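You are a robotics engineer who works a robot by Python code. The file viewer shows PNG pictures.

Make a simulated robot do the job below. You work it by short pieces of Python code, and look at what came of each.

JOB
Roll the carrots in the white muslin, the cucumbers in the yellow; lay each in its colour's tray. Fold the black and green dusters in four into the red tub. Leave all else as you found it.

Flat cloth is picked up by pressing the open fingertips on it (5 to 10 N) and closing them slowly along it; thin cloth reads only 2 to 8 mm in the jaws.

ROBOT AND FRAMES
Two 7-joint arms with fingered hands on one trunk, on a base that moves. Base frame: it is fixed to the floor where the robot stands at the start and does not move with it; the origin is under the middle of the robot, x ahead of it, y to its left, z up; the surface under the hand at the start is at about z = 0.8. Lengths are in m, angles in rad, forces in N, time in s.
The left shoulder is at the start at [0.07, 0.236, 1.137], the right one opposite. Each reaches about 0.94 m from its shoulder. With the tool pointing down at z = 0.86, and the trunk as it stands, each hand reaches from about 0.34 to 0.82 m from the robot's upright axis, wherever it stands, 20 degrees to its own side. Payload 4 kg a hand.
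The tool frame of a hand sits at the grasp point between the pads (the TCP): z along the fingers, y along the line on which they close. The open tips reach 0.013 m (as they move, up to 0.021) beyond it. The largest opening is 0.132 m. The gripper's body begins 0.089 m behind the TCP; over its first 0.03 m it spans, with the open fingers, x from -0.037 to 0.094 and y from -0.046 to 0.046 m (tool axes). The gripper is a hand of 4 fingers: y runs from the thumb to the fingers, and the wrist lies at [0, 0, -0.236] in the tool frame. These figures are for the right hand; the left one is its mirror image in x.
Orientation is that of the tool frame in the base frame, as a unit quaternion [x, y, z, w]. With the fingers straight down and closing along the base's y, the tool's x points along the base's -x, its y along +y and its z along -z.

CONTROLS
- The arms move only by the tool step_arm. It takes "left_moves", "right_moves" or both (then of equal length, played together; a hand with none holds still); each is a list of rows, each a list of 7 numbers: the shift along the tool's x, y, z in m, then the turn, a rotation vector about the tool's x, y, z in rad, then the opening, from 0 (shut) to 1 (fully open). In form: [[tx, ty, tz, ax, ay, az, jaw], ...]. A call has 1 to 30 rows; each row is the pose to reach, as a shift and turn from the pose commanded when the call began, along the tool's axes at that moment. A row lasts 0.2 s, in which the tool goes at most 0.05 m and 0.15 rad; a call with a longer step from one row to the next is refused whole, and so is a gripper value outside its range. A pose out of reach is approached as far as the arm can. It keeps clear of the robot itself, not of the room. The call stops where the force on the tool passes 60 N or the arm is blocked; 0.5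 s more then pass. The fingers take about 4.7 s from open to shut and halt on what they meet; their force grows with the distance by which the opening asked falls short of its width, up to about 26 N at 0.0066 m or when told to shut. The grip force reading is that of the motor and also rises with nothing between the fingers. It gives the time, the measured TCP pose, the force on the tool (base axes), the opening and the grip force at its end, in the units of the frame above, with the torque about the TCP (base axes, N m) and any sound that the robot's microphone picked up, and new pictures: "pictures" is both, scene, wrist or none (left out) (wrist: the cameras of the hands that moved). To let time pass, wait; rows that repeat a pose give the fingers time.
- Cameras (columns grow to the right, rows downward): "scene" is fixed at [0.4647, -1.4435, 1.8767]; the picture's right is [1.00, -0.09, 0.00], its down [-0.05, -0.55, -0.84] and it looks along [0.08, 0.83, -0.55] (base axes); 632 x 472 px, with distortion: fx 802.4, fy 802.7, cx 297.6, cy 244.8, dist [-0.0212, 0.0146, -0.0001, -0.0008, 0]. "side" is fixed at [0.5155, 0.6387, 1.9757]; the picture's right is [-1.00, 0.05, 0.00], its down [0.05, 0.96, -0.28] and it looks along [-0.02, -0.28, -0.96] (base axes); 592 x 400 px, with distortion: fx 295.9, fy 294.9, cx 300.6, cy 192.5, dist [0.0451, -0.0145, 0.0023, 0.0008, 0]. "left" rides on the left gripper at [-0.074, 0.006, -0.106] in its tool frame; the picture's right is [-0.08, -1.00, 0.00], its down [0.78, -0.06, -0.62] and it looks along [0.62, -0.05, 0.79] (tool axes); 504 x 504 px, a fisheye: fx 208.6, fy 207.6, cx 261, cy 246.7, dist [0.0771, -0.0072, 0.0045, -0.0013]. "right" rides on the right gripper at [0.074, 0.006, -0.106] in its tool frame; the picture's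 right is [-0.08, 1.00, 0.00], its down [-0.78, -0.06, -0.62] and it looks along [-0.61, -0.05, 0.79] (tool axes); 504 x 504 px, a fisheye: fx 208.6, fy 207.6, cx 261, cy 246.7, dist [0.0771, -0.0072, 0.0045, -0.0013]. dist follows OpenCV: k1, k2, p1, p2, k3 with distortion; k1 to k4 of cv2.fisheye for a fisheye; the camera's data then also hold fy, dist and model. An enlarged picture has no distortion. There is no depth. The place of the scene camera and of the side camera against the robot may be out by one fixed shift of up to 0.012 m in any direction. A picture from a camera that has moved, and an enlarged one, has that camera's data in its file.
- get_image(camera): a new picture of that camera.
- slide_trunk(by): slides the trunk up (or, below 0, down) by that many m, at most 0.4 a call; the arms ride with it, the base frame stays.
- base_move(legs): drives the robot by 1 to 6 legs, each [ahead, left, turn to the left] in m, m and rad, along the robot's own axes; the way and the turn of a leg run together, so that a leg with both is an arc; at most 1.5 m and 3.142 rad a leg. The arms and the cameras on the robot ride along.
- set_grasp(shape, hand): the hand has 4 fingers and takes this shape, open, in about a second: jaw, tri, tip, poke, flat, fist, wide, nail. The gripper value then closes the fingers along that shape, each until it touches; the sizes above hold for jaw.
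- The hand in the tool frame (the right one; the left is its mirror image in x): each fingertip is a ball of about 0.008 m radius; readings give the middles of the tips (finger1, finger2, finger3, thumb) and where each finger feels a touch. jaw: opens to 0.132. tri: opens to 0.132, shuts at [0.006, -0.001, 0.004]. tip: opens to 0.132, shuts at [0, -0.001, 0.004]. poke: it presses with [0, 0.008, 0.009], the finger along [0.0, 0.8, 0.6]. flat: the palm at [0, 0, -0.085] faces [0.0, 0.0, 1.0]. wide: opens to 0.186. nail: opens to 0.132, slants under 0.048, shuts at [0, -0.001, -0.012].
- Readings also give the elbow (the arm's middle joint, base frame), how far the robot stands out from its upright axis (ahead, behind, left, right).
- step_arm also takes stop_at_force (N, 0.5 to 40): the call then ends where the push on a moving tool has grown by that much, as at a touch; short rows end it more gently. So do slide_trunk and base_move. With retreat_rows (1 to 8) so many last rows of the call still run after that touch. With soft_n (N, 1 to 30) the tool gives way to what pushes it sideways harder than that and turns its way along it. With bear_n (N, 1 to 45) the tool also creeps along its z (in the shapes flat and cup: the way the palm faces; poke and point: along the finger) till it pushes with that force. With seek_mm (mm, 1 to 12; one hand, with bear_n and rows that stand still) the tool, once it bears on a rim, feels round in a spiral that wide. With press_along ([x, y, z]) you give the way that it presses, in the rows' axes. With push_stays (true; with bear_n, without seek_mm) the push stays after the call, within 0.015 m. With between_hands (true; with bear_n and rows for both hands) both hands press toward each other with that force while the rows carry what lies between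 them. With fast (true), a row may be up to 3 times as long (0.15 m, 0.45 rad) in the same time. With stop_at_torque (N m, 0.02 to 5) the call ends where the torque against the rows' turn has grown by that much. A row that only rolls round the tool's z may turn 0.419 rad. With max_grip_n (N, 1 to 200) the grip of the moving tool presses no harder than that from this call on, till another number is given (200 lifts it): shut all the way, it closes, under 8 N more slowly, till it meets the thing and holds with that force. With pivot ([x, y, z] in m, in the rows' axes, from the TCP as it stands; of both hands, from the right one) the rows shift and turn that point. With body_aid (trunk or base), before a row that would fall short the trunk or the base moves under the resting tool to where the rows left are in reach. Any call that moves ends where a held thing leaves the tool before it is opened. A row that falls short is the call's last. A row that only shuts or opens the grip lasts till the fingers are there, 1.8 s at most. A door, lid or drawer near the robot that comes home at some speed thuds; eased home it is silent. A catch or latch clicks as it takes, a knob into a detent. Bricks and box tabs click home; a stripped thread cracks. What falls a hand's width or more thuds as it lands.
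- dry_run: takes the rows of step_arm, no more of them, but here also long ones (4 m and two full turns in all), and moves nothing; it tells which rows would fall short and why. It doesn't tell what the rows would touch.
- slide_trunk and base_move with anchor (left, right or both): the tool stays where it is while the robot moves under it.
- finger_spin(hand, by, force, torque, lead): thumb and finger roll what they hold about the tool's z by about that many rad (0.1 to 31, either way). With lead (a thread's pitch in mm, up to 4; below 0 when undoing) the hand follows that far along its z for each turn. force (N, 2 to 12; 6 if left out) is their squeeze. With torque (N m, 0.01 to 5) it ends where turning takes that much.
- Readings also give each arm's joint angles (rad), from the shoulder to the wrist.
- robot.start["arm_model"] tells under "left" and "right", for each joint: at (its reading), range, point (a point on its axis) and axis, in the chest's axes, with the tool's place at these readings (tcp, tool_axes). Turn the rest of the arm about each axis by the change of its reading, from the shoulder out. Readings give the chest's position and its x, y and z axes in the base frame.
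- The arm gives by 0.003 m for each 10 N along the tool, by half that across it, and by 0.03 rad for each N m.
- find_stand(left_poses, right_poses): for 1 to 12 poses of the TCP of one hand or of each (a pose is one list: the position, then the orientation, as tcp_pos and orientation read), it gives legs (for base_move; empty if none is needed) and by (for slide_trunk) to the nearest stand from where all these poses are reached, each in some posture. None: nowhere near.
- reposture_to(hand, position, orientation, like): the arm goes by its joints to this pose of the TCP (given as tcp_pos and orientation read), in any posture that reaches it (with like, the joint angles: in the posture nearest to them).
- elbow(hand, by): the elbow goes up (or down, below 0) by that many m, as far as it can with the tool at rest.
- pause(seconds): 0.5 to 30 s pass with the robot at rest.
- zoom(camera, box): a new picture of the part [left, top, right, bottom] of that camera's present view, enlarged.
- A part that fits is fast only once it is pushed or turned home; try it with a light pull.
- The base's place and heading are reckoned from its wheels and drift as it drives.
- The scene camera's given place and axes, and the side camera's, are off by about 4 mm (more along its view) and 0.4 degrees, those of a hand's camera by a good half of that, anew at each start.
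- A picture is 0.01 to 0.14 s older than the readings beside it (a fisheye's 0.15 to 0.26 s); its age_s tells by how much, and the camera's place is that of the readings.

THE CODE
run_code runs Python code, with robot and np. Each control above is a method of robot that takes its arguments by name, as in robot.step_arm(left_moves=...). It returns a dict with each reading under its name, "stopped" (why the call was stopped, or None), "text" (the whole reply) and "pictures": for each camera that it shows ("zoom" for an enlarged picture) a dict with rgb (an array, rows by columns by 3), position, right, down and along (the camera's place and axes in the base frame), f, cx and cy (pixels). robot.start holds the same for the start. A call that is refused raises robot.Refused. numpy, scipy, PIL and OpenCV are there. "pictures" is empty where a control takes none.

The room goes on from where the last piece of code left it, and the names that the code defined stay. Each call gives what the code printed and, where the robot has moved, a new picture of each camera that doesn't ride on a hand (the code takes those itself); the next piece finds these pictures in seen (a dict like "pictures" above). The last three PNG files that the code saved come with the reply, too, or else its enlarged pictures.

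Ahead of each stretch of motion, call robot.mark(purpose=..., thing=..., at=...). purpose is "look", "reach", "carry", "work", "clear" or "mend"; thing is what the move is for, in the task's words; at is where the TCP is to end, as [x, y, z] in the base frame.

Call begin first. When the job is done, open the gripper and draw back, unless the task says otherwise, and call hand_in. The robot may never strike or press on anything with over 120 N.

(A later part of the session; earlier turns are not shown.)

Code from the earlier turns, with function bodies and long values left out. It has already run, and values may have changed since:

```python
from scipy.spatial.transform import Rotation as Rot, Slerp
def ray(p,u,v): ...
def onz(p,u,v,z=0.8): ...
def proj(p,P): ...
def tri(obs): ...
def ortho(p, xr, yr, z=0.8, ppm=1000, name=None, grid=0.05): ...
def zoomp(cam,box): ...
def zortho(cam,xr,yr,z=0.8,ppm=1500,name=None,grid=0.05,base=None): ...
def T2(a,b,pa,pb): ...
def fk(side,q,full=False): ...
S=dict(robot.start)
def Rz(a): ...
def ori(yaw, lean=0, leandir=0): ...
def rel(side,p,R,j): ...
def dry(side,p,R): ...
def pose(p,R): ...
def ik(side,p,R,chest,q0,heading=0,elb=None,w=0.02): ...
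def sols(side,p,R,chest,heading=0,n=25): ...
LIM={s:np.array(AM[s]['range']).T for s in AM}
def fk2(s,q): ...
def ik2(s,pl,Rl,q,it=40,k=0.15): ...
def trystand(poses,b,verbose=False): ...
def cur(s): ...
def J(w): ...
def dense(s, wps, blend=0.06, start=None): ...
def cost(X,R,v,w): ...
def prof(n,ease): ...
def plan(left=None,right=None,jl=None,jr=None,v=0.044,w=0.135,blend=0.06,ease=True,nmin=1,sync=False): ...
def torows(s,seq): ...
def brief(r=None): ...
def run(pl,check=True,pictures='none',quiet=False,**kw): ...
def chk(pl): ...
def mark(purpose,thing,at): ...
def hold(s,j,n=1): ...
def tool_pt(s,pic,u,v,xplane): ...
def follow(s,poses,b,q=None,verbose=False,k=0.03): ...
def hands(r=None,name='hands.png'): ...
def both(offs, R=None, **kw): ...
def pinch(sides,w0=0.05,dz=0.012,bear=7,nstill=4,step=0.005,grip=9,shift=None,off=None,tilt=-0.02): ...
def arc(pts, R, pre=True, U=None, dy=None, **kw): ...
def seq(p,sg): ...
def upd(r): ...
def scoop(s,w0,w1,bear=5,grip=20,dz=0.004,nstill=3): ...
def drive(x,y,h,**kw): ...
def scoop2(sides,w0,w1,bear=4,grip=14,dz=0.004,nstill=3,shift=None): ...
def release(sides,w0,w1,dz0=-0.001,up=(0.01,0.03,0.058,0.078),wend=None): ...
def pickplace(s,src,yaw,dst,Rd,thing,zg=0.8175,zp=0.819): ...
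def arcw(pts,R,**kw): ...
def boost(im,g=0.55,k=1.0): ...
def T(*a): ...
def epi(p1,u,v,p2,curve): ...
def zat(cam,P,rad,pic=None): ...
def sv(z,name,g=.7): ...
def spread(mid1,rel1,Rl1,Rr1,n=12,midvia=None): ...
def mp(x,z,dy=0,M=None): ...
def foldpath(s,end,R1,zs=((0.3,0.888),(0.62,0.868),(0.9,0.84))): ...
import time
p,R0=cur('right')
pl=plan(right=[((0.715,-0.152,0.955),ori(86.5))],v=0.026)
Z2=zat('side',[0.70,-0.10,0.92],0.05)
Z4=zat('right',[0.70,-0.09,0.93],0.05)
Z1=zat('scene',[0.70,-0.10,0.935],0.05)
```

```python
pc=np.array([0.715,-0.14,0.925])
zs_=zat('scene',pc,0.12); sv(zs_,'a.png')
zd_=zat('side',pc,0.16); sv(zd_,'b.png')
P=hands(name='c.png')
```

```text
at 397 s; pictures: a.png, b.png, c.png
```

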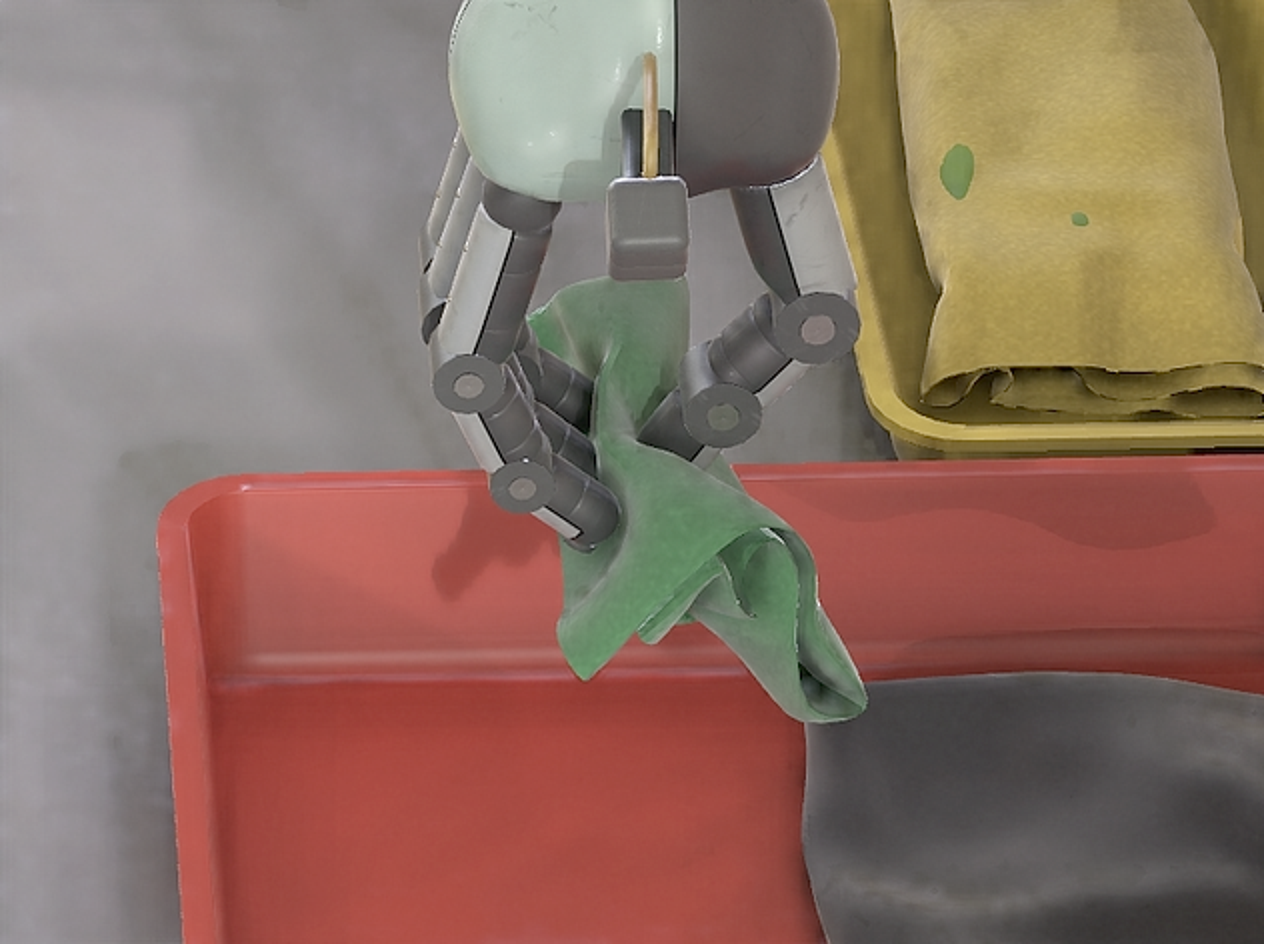

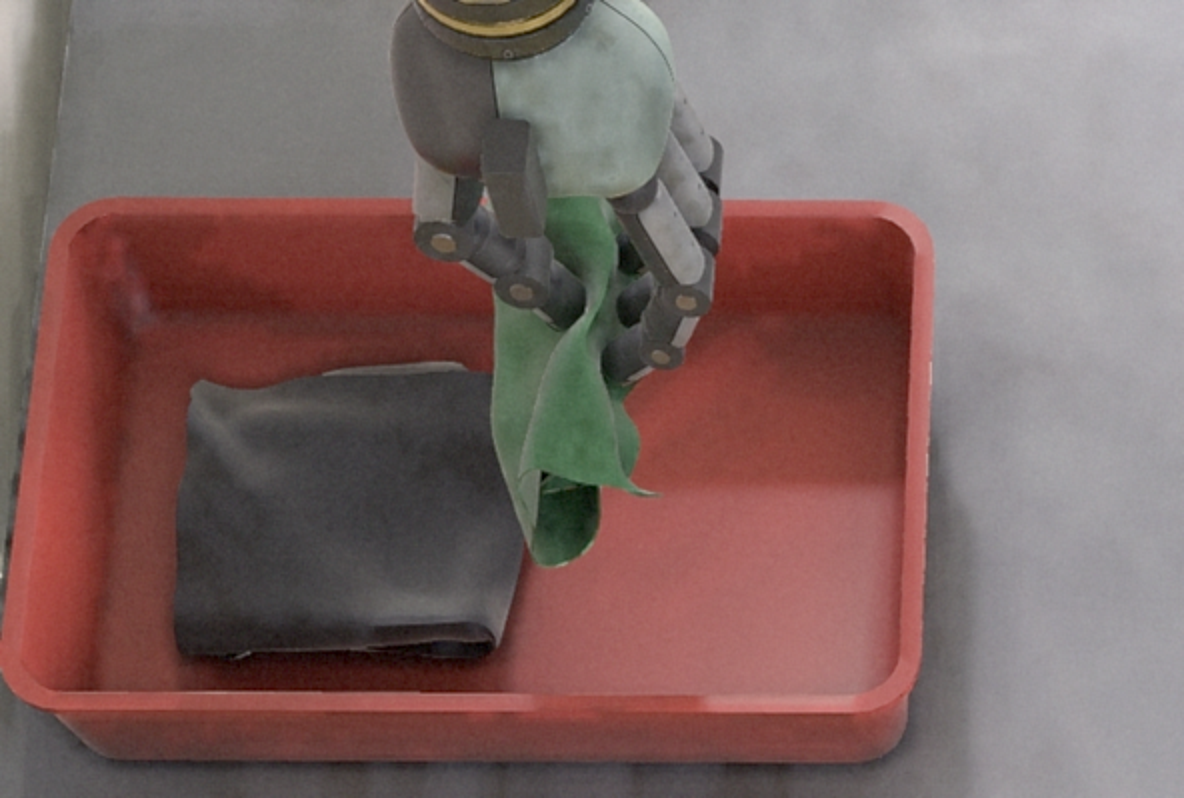

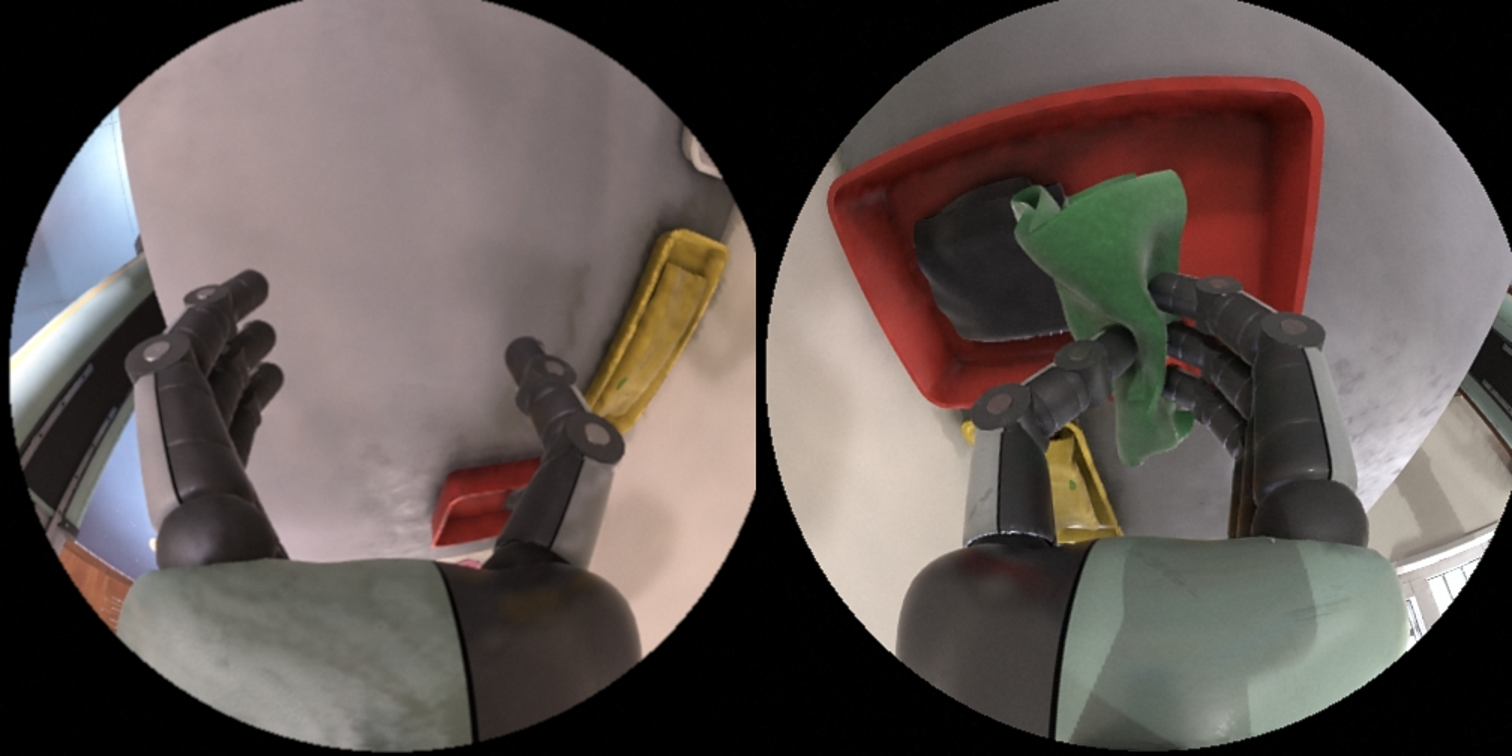

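```python
print(S['chest position'], robot.start['arm_model']['left'].keys() if hasattr(robot.start['arm_model']['left'],'keys') else type(robot.start['arm_model']['left']))
pr1=np.array([0.60,0.02,1.14]); Rr1=ori(87,12,87)
pl1=np.array([0.578,0.185,1.155]); Rl1=ori(87,52,-93)
pl=plan(left=[(pl1,Rl1)],right=[(np.array([0.69,-0.12,1.03]),ori(87,4,87)),(pr1,Rr1)],jl=lambda f:J(0.1+(0.04-0.1)*f))
print(len(pl['left']))
print(robot.dry_run(left_moves=torows('left',pl['left']),right_moves=torows('right',pl['right']))['text'])
b=(0.1024,0.117,1.347,-2.9)
def lean2(yaw,fw,side):
    return Rot.from_rotvec([np.radians(side),0,0])*ori(yaw,fw,0)
for b in [(0.1024,0.117,1.347,-2.9),(0.12,-0.15,1.347,-2.9),(0.1024,0.117,1.347,-25)]:
  for s,y,sd in(('left',-0.10,-15),('right',-0.205,15)):
    print(b,s,follow(s,[((0.76,y,1.08),lean2(87,10,sd)),((0.70,y,1.0),lean2(87,0,sd)),((0.63,y,0.93),lean2(87,0,sd)),((0.70,y,0.89),lean2(87,10,sd)),((0.745,y,0.83),lean2(87,15,sd))],b))
```

```text
[0.1093, 0.1193, 1.3468] dict_keys(['at', 'range', 'point', 'axis', 'slides', 'tcp', 'tool_axes'])
9
every row is in reach
left fingertips at the last pose, as now bent (base frame): [[0.521, 0.197, 1.133], [0.52, 0.183, 1.151], [0.521, 0.169, 1.169], [0.638, 0.178, 1.151]]
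right fingertips at the last pose, as now bent (base frame): [[0.588, -0.001, 1.131], [0.585, 0.022, 1.135], [0.59, 0.044, 1.141], [0.611, 0.02, 1.138]]
(0.1024, 0.117, 1.347, -2.9) left (np.float64(-0.09854770414138668), np.float64(0.22216363076127366))
(0.1024, 0.117, 1.347, -2.9) right (np.float64(0.3773538187249701), np.float64(-0.3347076327418513))
(0.12, -0.15, 1.347, -2.9) left (np.float64(0.3840098591725658), np.float64(0.222677510930917))
(0.12, -0.15, 1.347, -2.9) right (np.float64(0.49532504730484284), np.float64(-0.47073109483387165))
(0.1024, 0.117, 1.347, -25) left (np.float64(0.358053803854935), np.float64(0.247315500762341))
(0.1024, 0.117, 1.347, -25) right (np.float64(0.13650194641406888), np.float64(-0.19130083174708845))
at 397 s; pictures: scene, side
```

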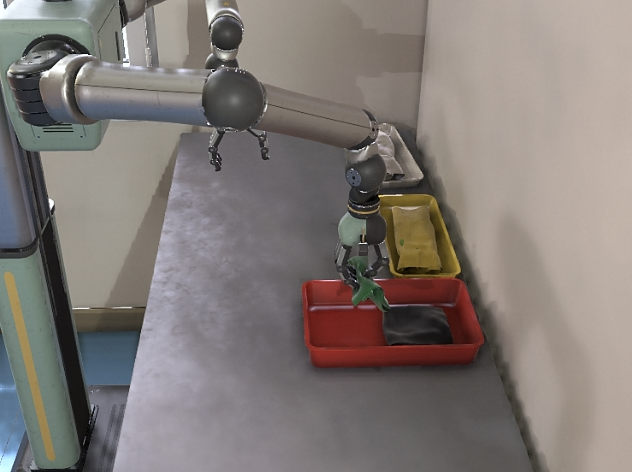

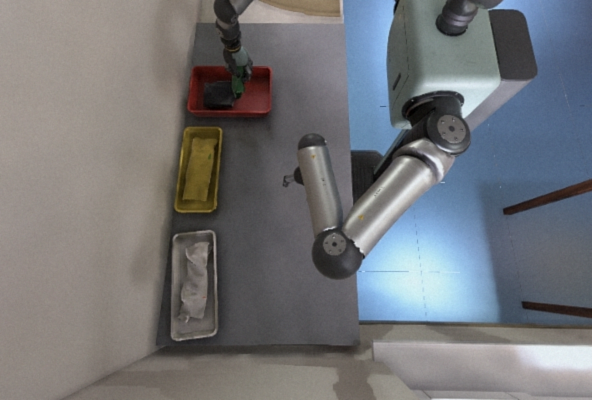

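```python
mark('mend','green duster',pl1)
r=run(pl,pictures='none')
time.sleep(1.5)
pc=cur('right')[0]+[-0.005,0.05,-0.02]
zl=zat('left',pc,0.075); sv(zl,'a.png')
zd=zat('side',pc,0.14); sv(zd,'b.png')
zc=zat('scene',pc,0.11); sv(zc,'c.png')
```

```text
t 399.6 stopped None base [0.1024, 0.1171, -0.05] chest z 1.3473
  left [0.579, 0.1837, 1.1534] F [0.5, 0.8, 0.1] open 0.0398 grip 0.0 elb [0.381, 0.6391, 1.3709] q [1.73, 1.115, -1.747, 2.094, -0.682, 0.489, -0.363]
  right [0.5999, 0.0202, 1.1395] F [0.0, -0.1, -0.2] open 0.0115 grip 8.5 elb [0.4402, -0.2891, 1.473] q [2.011, 0.545, -1.838, 1.89, -1.208, 0.387, -0.173]
at 402 s; pictures: scene, side, a.png, b.png, c.png
```

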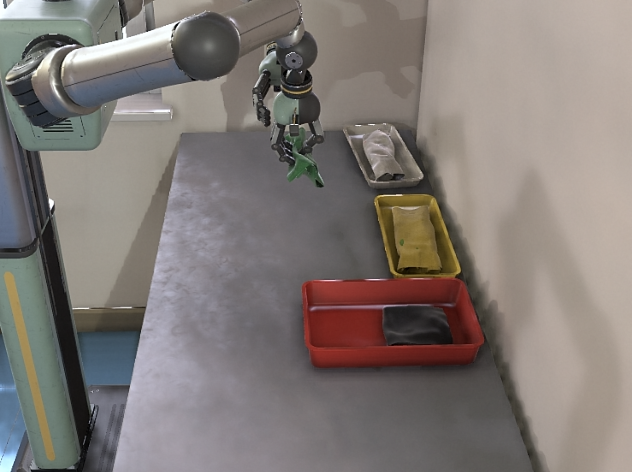

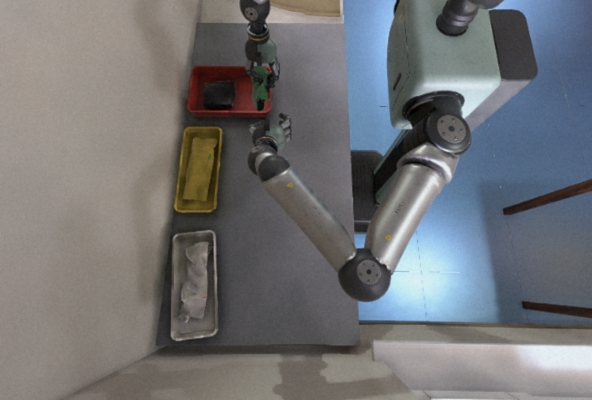

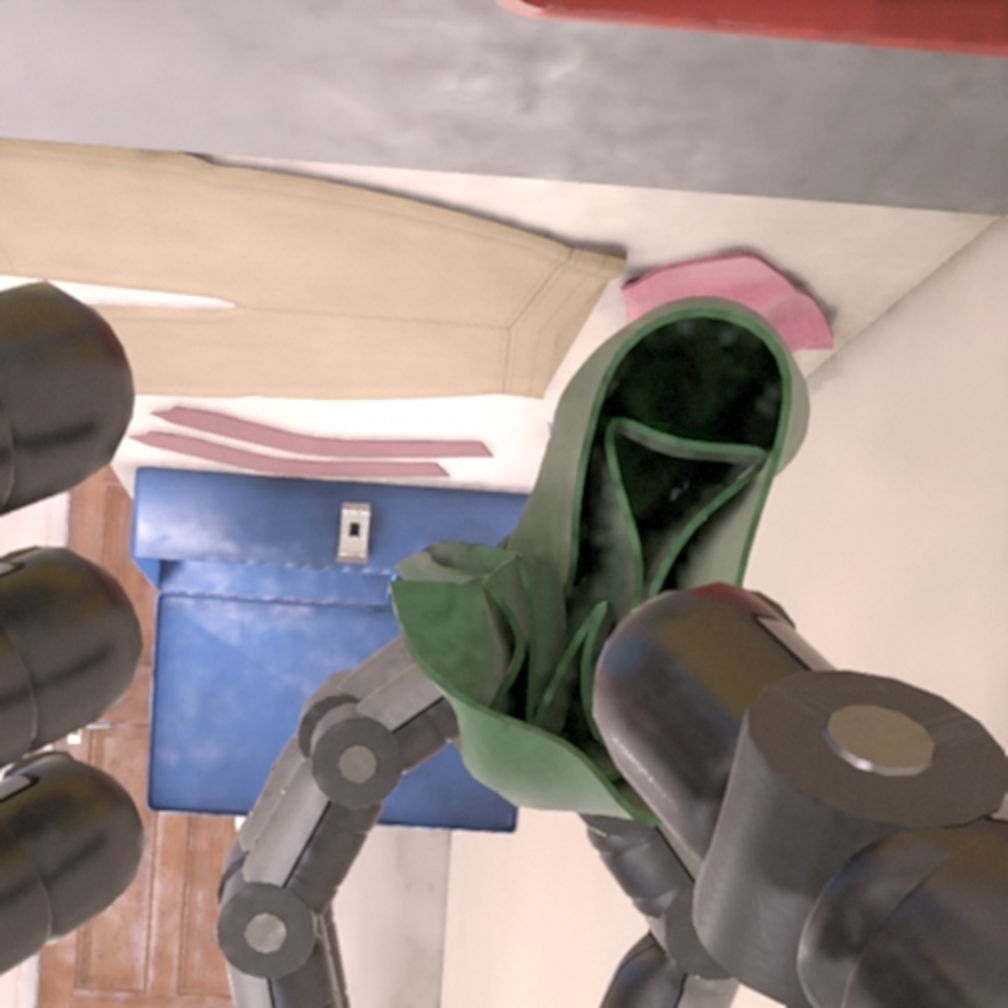

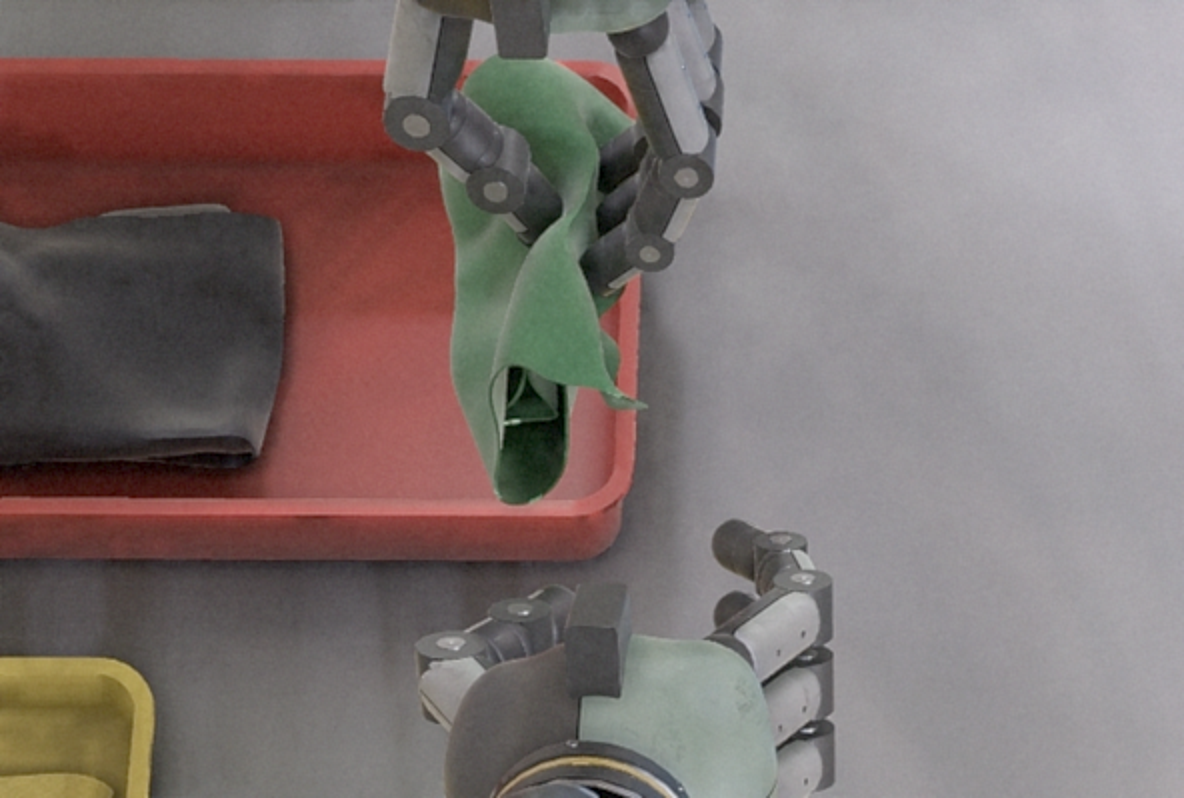

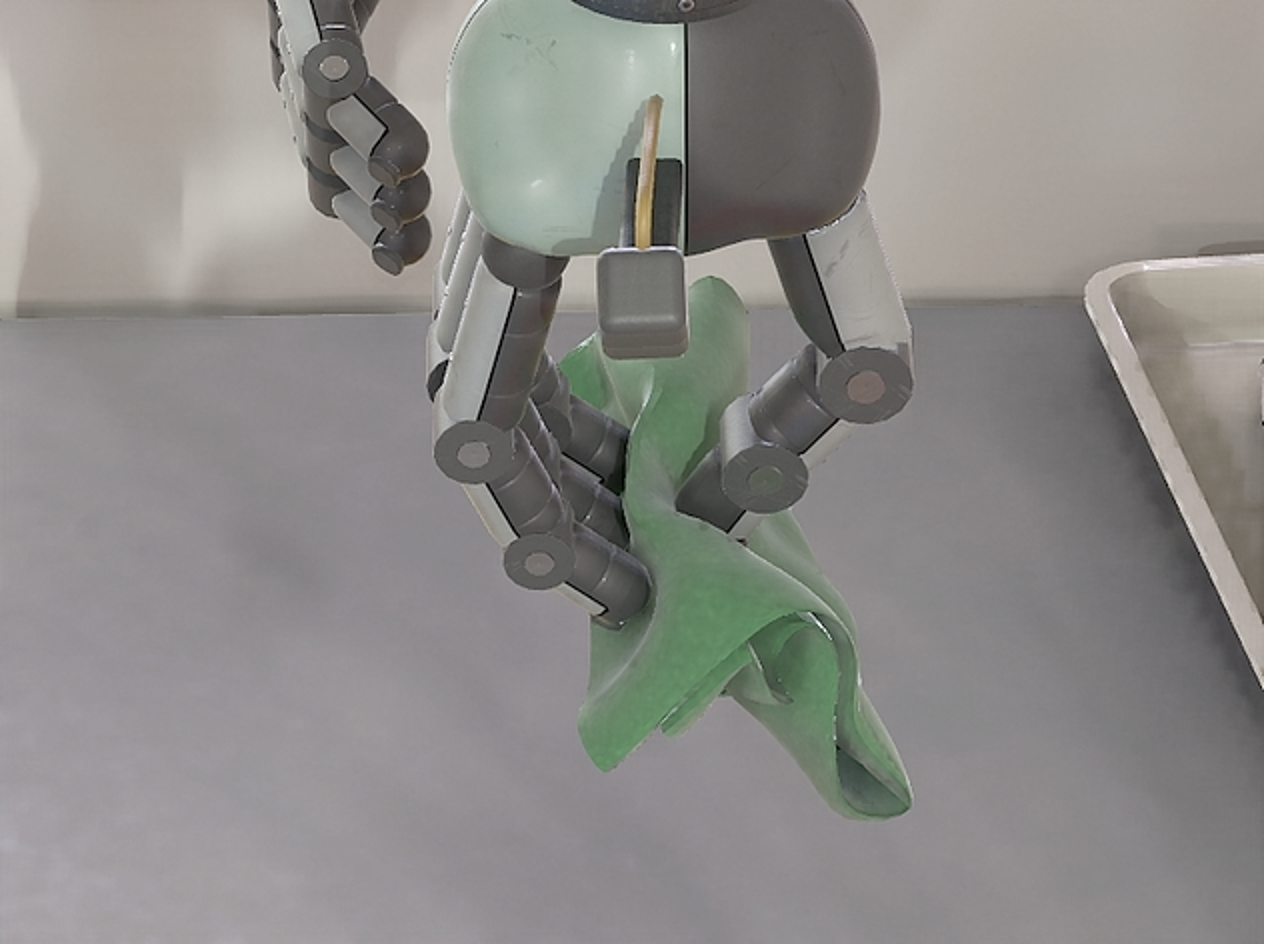

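```python
g1=T((zl,396,583),(zd,646,405)); print('G1',g1)
pg=robot.get_image(camera='left')['pictures']['left']
zl2=zat('left',g1[0]+[0.018,-0.012,0.008],0.036); sv(zl2,'a.png',0.55)
zd2=zat('side',g1[0]+[0.02,-0.01,0.005],0.06); sv(zd2,'b.png',0.6)
zr2=zat('right',g1[0]+[0.02,-0.01,0.005],0.06); sv(zr2,'c.png',0.6)
print(S['right_fingertips'])
```

```text
G1 (array([0.579, 0.079, 1.129]), [0.0009837800069182716, 0.0009837800069179398])
[[0.0227, 0.0115, 0.0037], [-0.0006, 0.0147, 0.0052], [-0.0233, 0.0107, 0.0043], [0.0001, -0.0107, 0.0018]]
at 402 s; pictures: a.png, b.png, c.png
```

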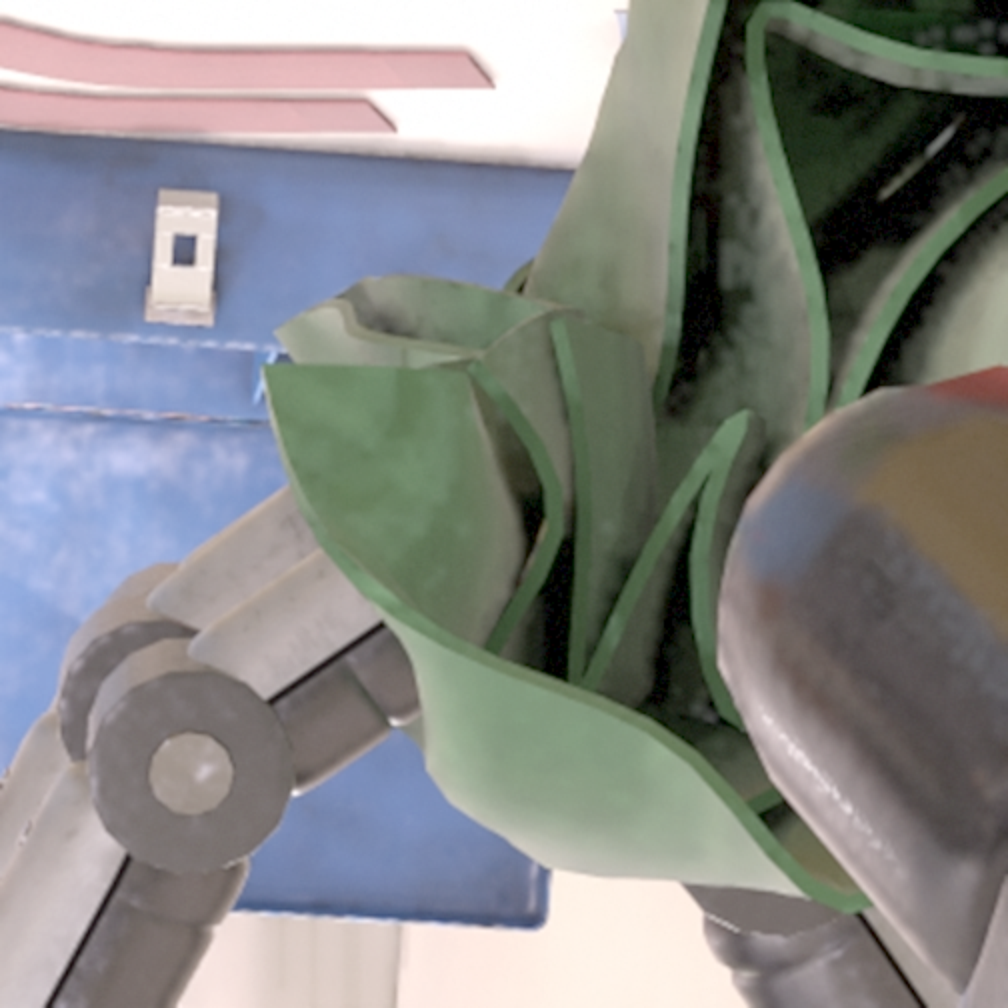

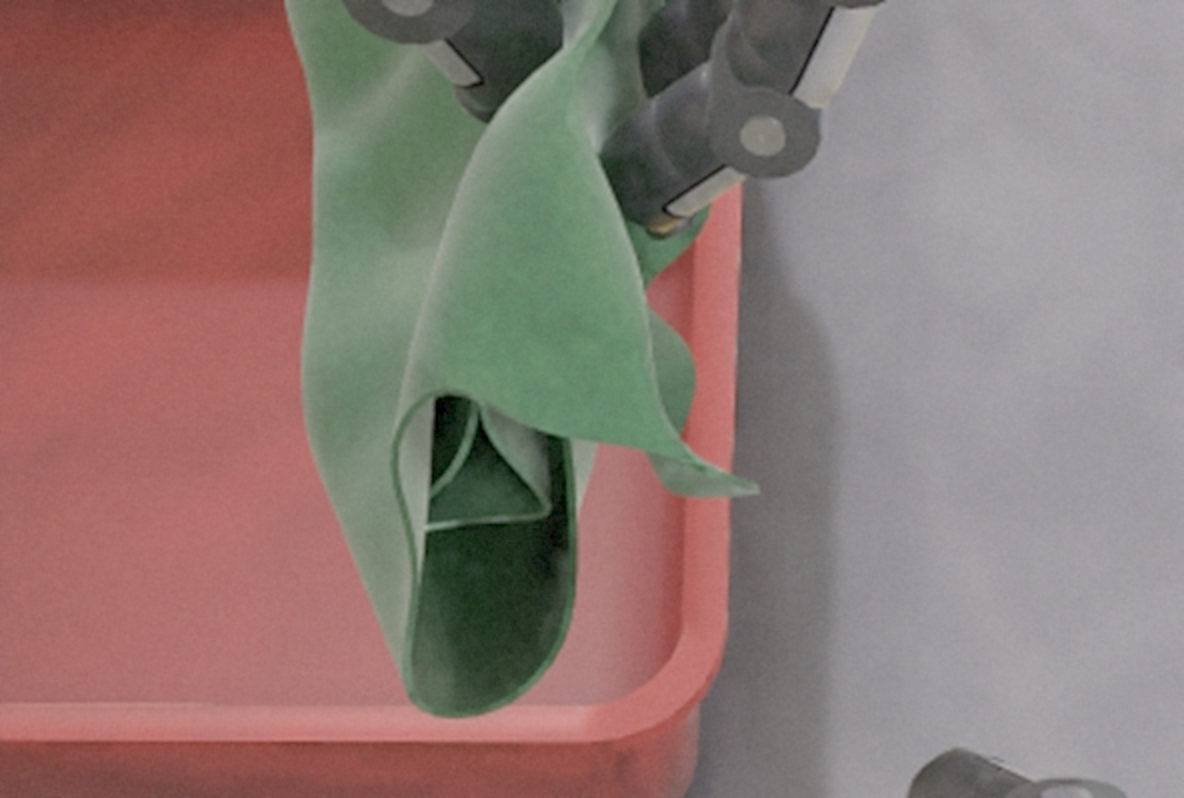

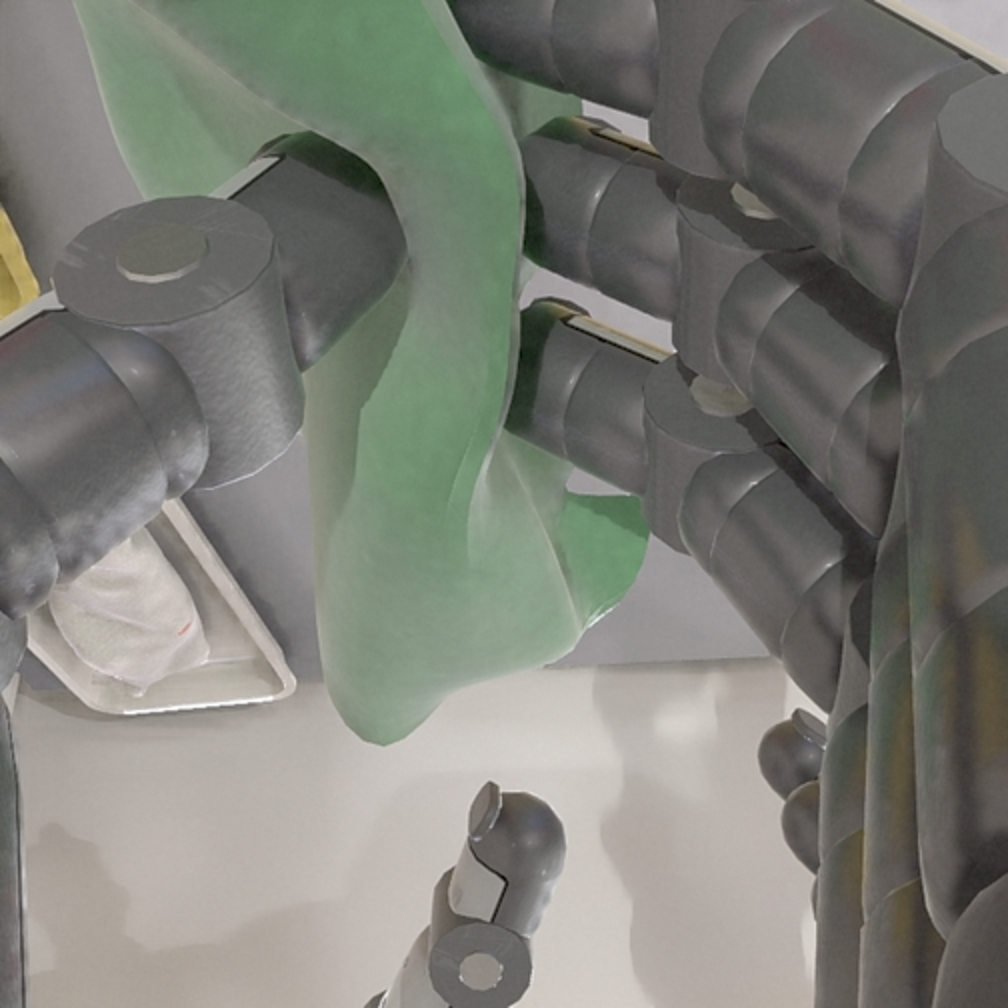

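```python
c1=[(757,488),(680,450),(570,436),(500,412),(445,393)]
c2=[(410,410),(393,460),(410,560),(410,680),(455,715)]
c3=[(455,715),(530,690),(570,620),(575,500),(570,440)]
pts=[g1[0]]
for (u,v),c in [((405,630),c1),((447,700),c1),((500,718),c1),((565,742),c1),((610,785),c1),((650,822),c1+c2[:1]),((742,580),c2),((775,460),c2),((785,390),c2),((750,325),c2),((700,308),c2[3:]+c3[:2]),((630,335),c3),((592,420),c3),((578,520),c3),((570,590),c3)]:
    e=epi(zl,u,v,zd2,c); print((u,v),e); pts.append(e[0])
pts=np.array(pts); print(np.round(np.cumsum(np.linalg.norm(np.diff(pts,axis=0),axis=1)),3))
pcc=cur('right')[0]+[0.01,-0.06,-0.035]
zr=zat('right',pcc,0.06); sv(zr,'a.png',0.6)
zc2=zat('scene',pcc,0.06); sv(zc2,'b.png',0.6)
```

```text
(405, 630) (array([0.582, 0.082, 1.137]), 0.0, array([722.907, 471.175]))
(447, 700) (array([0.589, 0.084, 1.147]), 0.0001, array([665.154, 448.111]))
(500, 718) (array([0.597, 0.084, 1.149]), 0.0, array([606.123, 440.597]))
(565, 742) (array([0.607, 0.083, 1.152]), 0.0, array([529.392, 422.077]))
(610, 785) (array([0.614, 0.083, 1.158]), 0.0, array([471.56 , 402.175]))
(650, 822) (array([0.62 , 0.087, 1.164]), 0.0, array([424.965, 402.731]))
(742, 580) (array([0.626, 0.11 , 1.13 ]), 0.0, array([416.895, 685.363]))
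(775, 460) (array([0.631, 0.097, 1.111]), 0.0015, array([410.326, 680.253]))
(785, 390) (array([0.634, 0.09 , 1.099]), 0.0021, array([410.326, 680.253]))
(750, 325) (array([0.631, 0.083, 1.087]), 0.0, array([422.151, 689.451]))
(700, 308) (array([0.623, 0.086, 1.086]), 0.0, array([479.405, 706.865]))
(630, 335) (array([0.613, 0.083, 1.09 ]), 0.0, array([541.636, 669.637]))
(592, 420) (array([0.608, 0.085, 1.103]), 0.0, array([565.37 , 628.102]))
(578, 520) (array([0.606, 0.094, 1.12 ]), 0.0, array([569.609, 620.685]))
(570, 590) (array([0.604, 0.101, 1.132]), 0.0, array([570.109, 617.374]))
[0.008 0.021 0.03  0.041 0.05  0.059 0.1   0.123 0.138 0.151 0.16  0.171 0.186 0.205 0.218]
at 402 s; pictures: a.png, b.png
```

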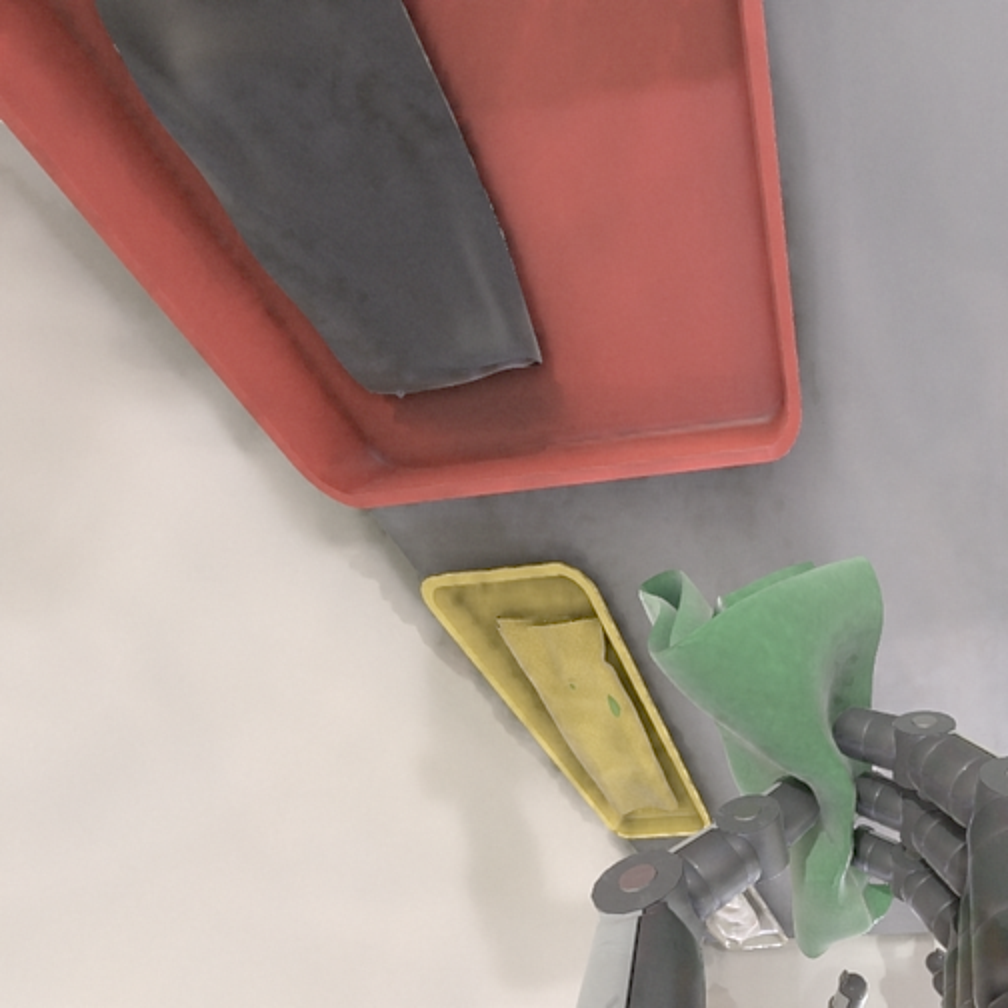

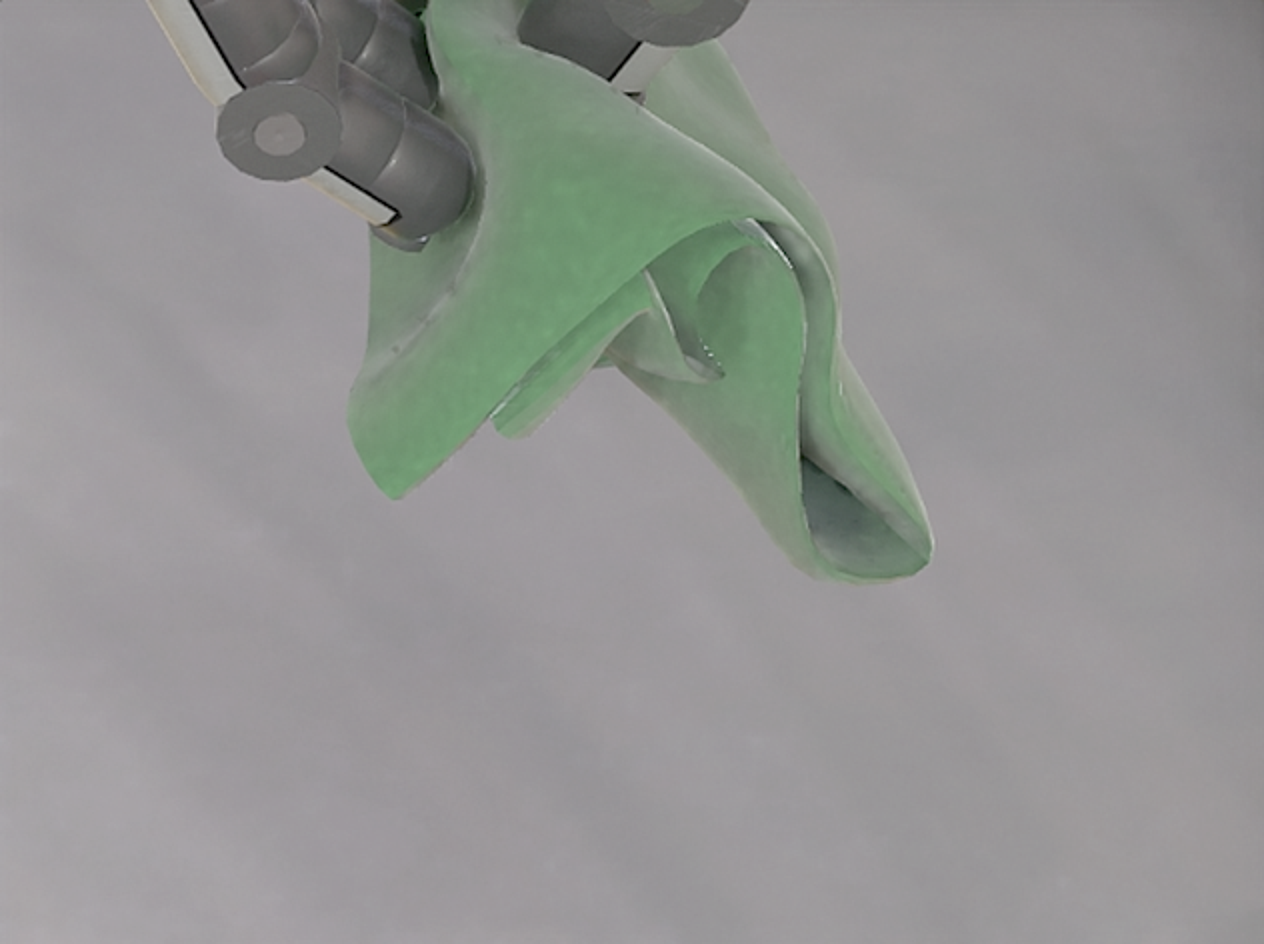

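```python
cz=[(395,497),(490,415),(645,268),(700,232),(765,222),(815,260),(835,330),(840,400),(890,480),(930,545),(905,575),(860,582),(815,565),(803,460),(800,300)]
pts=[]
for (u,v),c in [((862,558),cz[:2]),((790,575),cz[:3]),((722,612),cz[1:4]),((680,645),cz[2:5]),((655,655),cz[3:6]),((650,640),cz[4:8]),((655,620),cz[5:9]),((642,590),cz[8:11]),((660,573),cz[9:12]),((682,572),cz[10:13])]:
    e=epi(zr,u,v,zc2,c); print((u,v),e); pts.append(e[0])
pts=np.array(pts); print(np.round(np.cumsum(np.linalg.norm(np.diff(pts,axis=0),axis=1)),3))
print(T((zr,862,558),(zc2,395,497)),T((zr,812,564),(zc2,515,436)))
```

```text
(862, 558) (array([ 0.583, -0.042,  1.109]), 0.0, array([435.101, 462.387]))
(790, 575) (array([ 0.6  , -0.046,  1.129]), 0.0, array([573.285, 336.014]))
(722, 612) (array([ 0.614, -0.044,  1.14 ]), 0.0, array([684.731, 241.994]))
(680, 645) (array([ 0.625, -0.039,  1.14 ]), 0.0004, array([765., 222.]))
(655, 655) (array([ 0.633, -0.036,  1.134]), 0.0019, array([815., 260.]))
(650, 640) (array([ 0.633, -0.04 ,  1.135]), 0.0015, array([815.076, 260.267]))
(655, 620) (array([ 0.631, -0.043,  1.134]), 0.0, array([818.931, 273.76 ]))
(642, 590) (array([ 0.648, -0.039,  1.093]), 0.0016, array([929.805, 544.683]))
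(660, 573) (array([ 0.644, -0.041,  1.09 ]), 0.0, array([907.957, 571.451]))
(682, 572) (array([ 0.638, -0.04 ,  1.088]), 0.0, array([859.462, 581.797]))
[0.026 0.044 0.057 0.068 0.072 0.075 0.12  0.126 0.132]
(array([ 0.581, -0.04 ,  1.103]), [0.0023162992040751816, 0.002316299204075356]) (array([ 0.595, -0.043,  1.113]), [0.0013716447945874778, 0.0013716447945872376])
at 402 s; pictures: none, as the robot has not moved
```

```python
pr2=np.array([0.60,0.035,1.125]); Rr2=ori(177,85,87)
pl2=np.array([0.608,0.185,1.13]); Rl2=ori(177,82,-93)
pl=plan(left=[(pl2,Rl2)],right=[(pr2,Rr2)],jl=J(0.045))
print(len(pl['left']))
print(robot.dry_run(left_moves=torows('left',pl['left']),right_moves=torows('right',pl['right']))['text'])
b0=(0.1024,0.117,1.347,-2.9)
follow('right',[(p,R) for p,R,j in pl['right'][3::4]]+[(pr2,Rr2)],b0,verbose=True)
seqL=[(p,R) for p,R,j in pl['left'][3::4]]+[(pl2,Rl2),((0.605,0.085,1.13),Rl2),((0.58,0.10,1.12),ori(222,40,-93)),((0.55,0.10,1.08),ori(267,0))]
follow('left',seqL,b0,verbose=True)
print(LIM['left'])
```

```text
16
every row is in reach
left fingertips at the last pose, as now bent (base frame): [[0.584, 0.178, 1.157], [0.607, 0.176, 1.157], [0.63, 0.175, 1.157], [0.607, 0.186, 1.101]]
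right fingertips at the last pose, as now bent (base frame): [[0.623, 0.037, 1.114], [0.601, 0.039, 1.11], [0.578, 0.039, 1.114], [0.6, 0.038, 1.136]]
right [0.6   0.024 1.136] [ 1.885  0.815 -1.765  2.111 -0.975  0.125 -0.509] 0.0 [ 0.397 -0.366  1.422]
right [0.6   0.028 1.132] [ 1.676  1.08  -1.768  2.194 -0.57   0.076 -1.12 ] 0.0 [ 0.335 -0.423  1.361]
right [0.6   0.032 1.128] [ 1.444  1.143 -1.8    2.053 -0.166  0.39  -1.701] 0.0 [ 0.314 -0.433  1.318]
right [0.6   0.035 1.125] [ 1.311  1.044 -1.804  1.834  0.051  0.752 -1.992] 0.0 [ 0.338 -0.416  1.289]
right [0.6   0.035 1.125] [ 1.304  1.045 -1.793  1.834  0.043  0.752 -1.996] 0.0 [ 0.337 -0.416  1.287]
left [0.586 0.184 1.148] [ 1.619  1.089 -1.723  1.955 -0.62   0.655 -0.078] 0.0 [0.387 0.632 1.353]
left [0.594 0.184 1.141] [ 1.472  1.09  -1.666  1.869 -0.513  0.771  0.286] 0.0 [0.386 0.632 1.327]
left [0.602 0.185 1.135] [ 1.291  1.106 -1.577  1.829 -0.363  0.82   0.702] 0.0 [0.375 0.636 1.298]
left [0.608 0.185 1.13 ] [ 1.141  1.123 -1.497  1.83  -0.234  0.804  1.037] 0.0 [0.362 0.64  1.277]
left [0.608 0.185 1.13 ] [ 1.139  1.123 -1.494  1.83  -0.236  0.803  1.036] 0.0 [0.362 0.64  1.276]
left [0.605 0.085 1.13 ] [ 1.131  0.927 -1.485  1.857 -0.217  0.583  1.077] 0.0 [0.409 0.597 1.252]
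left [0.58 0.1  1.12] [ 1.523  0.779 -1.463  2.01  -0.983  0.222  2.091] 0.0 [0.464 0.557 1.34 ]
left [0.55 0.1  1.08] [ 1.753  0.238 -1.643  1.833 -1.456  0.168  2.992] 0.0627 [0.525 0.383 1.409]
[[-1.152 -0.401 -2.566  0.035 -1.466 -2.007 -3.002]
 [ 2.967  2.566  2.566  2.513  1.466  2.007  3.002]]
at 402 s; pictures: scene, side
```

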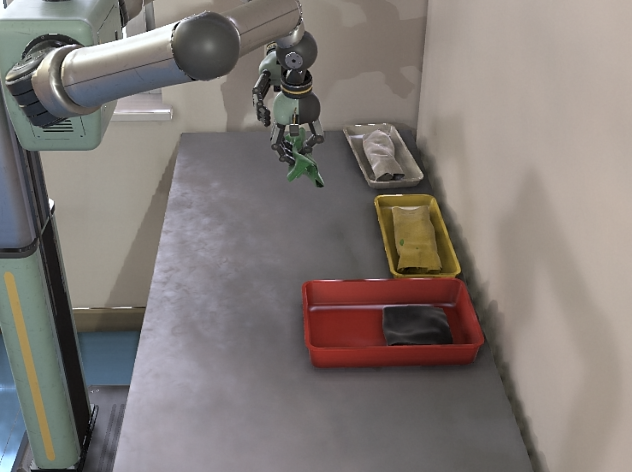

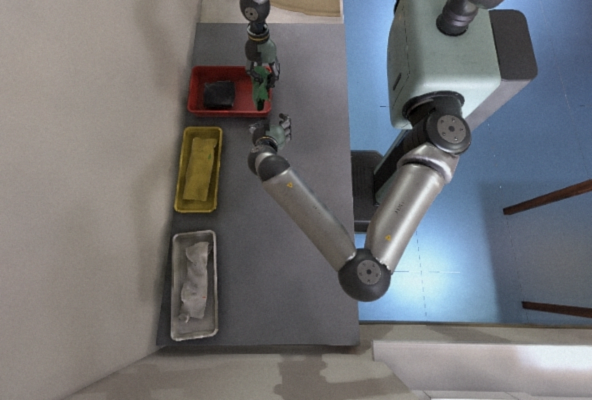

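```python
q0=np.array([1.131,0.927,-1.485,1.857,-0.217,0.583,1.077])
def laypath(yaw=268,ln=25):
    return [((0.58,-0.152,1.0),ori(yaw,5,180)),((0.63,-0.152,0.92),ori(yaw,ln*0.6,180)),((0.69,-0.152,0.85),ori(yaw,ln,180)),((0.765,-0.152,0.83),ori(yaw,ln,180))]
res=[]
for bx in(0.10,0.15,0.20):
  for by in(-0.15,-0.25,-0.35,-0.45):
    for h in(-3,15):
      for cz_ in(1.347,1.25):
        b=(bx,by,cz_,h)
        pre=[(np.array([bx,by,0])+Rz(h).apply([0.5,0.05,1.1]),Rz(h)*ori(222,40,-93))]
        w=follow('left',pre+laypath(),b,q=q0)[0]
        res.append((round(float(w),3),b))
res.sort(reverse=True)
for r_ in res[:14]:print(r_)
print([r_ for r_ in res if r_[1][0]==0.10][:4]); print([r_ for r_ in res if r_[1][0]==0.15][:4])
print({k:v for k,v in S.items() if 'stand' in k or 'out' in k})
```

```text
(0.055, (0.2, -0.45, 1.25, -3))
(-0.009, (0.2, -0.35, 1.25, -3))
(-0.011, (0.2, -0.35, 1.347, -3))
(-0.029, (0.2, -0.45, 1.347, -3))
(-0.057, (0.2, -0.25, 1.347, -3))
(-0.069, (0.15, -0.35, 1.25, -3))
(-0.076, (0.2, -0.25, 1.25, -3))
(-0.078, (0.15, -0.45, 1.25, -3))
(-0.117, (0.2, -0.15, 1.25, -3))
(-0.151, (0.15, -0.25, 1.25, -3))
(-0.156, (0.2, -0.15, 1.347, -3))
(-0.172, (0.15, -0.45, 1.347, -3))
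(-0.181, (0.2, -0.15, 1.25, 15))
(-0.187, (0.2, -0.45, 1.25, 15))
[(-0.252, (0.1, -0.15, 1.25, 15)), (-0.259, (0.1, -0.15, 1.25, -3)), (-0.269, (0.1, -0.15, 1.347, -3)), (-0.28, (0.1, -0.15, 1.347, 15))]
[(-0.069, (0.15, -0.35, 1.25, -3)), (-0.078, (0.15, -0.45, 1.25, -3)), (-0.151, (0.15, -0.25, 1.25, -3)), (-0.172, (0.15, -0.45, 1.347, -3))]
{'stands out': [0.56, 0.29, 0.61, 0.46], "left joints allow a turn about the tool's z of": [2.618, -3.316], "right joints allow a turn about the tool's z of": [3.142, -2.967]}
at 402 s; pictures: none, as the robot has not moved
```

```python
def lay_a(ln=28): return [((0.695,-0.31,1.0),ori(-2,10,-92)),((0.695,-0.25,0.93),ori(-2,ln*0.7,-92)),((0.695,-0.17,0.85),ori(-2,ln,-92)),((0.695,-0.09,0.83),ori(-2,ln,-92))]
def lay_d(ln=26): return [((0.695,0.0,1.0),ori(178,8,88)),((0.695,-0.06,0.93),ori(178,ln*0.7,88)),((0.695,-0.135,0.85),ori(178,ln,88)),((0.695,-0.215,0.83),ori(178,ln,88))]
for nm,lp,pre_ in(('a',lay_a,[ori(120,50,-93),ori(60,25,-93),ori(0,10,-93)]),('d',lay_d,[ori(178,40,-93),ori(178,0)])):
  res=[]
  for bx in(0.10,0.15):
    for by in(0.0,-0.1,-0.2,-0.3,-0.4):
      for h in(-3,-20):
        b=(bx,by,1.347,h)
        pre=[(np.array([bx,by,0])+Rz(h).apply([0.5,0.05,1.1]),Rz(h+3)*R) for R in pre_]
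        w=follow('left',pre+lp(),b,q=q0)[0]
        res.append((round(float(w),3),b))
  res.sort(reverse=True); print(nm); print(res[:12])
```

```text
a
[(0.411, (0.15, -0.1, 1.347, -20)), (0.411, (0.15, -0.2, 1.347, -20)), (0.411, (0.15, -0.3, 1.347, -20)), (0.411, (0.1, -0.1, 1.347, -20)), (0.411, (0.1, -0.2, 1.347, -20)), (0.411, (0.1, -0.3, 1.347, -20)), (0.41, (0.15, -0.3, 1.347, -3)), (0.41, (0.1, -0.3, 1.347, -3)), (0.409, (0.15, -0.2, 1.347, -3)), (0.385, (0.1, -0.4, 1.347, -3)), (0.381, (0.15, -0.4, 1.347, -3)), (0.359, (0.1, -0.4, 1.347, -20))]
d
[(0.176, (0.15, -0.4, 1.347, -3)), (0.17, (0.1, -0.4, 1.347, -3)), (0.153, (0.15, -0.2, 1.347, -20)), (0.146, (0.15, -0.3, 1.347, -3)), (0.129, (0.1, -0.2, 1.347, -20)), (0.125, (0.1, -0.3, 1.347, -20)), (0.103, (0.1, -0.3, 1.347, -3)), (0.081, (0.15, -0.3, 1.347, -20)), (0.078, (0.1, -0.4, 1.347, -20)), (-0.015, (0.15, -0.4, 1.347, -20)), (-0.019, (0.15, -0.1, 1.347, -20)), (-0.068, (0.1, -0.1, 1.347, -20))]
at 402 s; pictures: none, as the robot has not moved
```

```python
mark('mend','green duster',pl2)
r=run(pl,pictures='none')
time.sleep(1.5)
pc=cur('right')[0]+[0.0,0.04,0.0]
zl=zat('left',pc,0.10); sv(zl,'a.png')
zd=zat('side',pc,0.13); sv(zd,'b.png')
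zr=zat('right',pc,0.10); sv(zr,'c.png')
```

```text
t 405.2 stopped None base [0.1024, 0.1171, -0.05] chest z 1.3481
  left [0.6076, 0.1845, 1.1296] F [0.8, 0.6, 0.2] open 0.0449 grip 0.2 elb [0.362, 0.6439, 1.2789] q [1.148, 1.136, -1.503, 1.859, -0.232, 0.784, 1.038]
  right [0.6001, 0.0349, 1.1245] F [-0.3, -0.4, -0.1] open 0.0095 grip 9.0 elb [0.341, -0.4149, 1.3011] q [1.384, 1.047, -1.918, 1.852, 0.138, 0.747, -1.969]
at 406 s; pictures: scene, side, a.png, b.png, c.png
```

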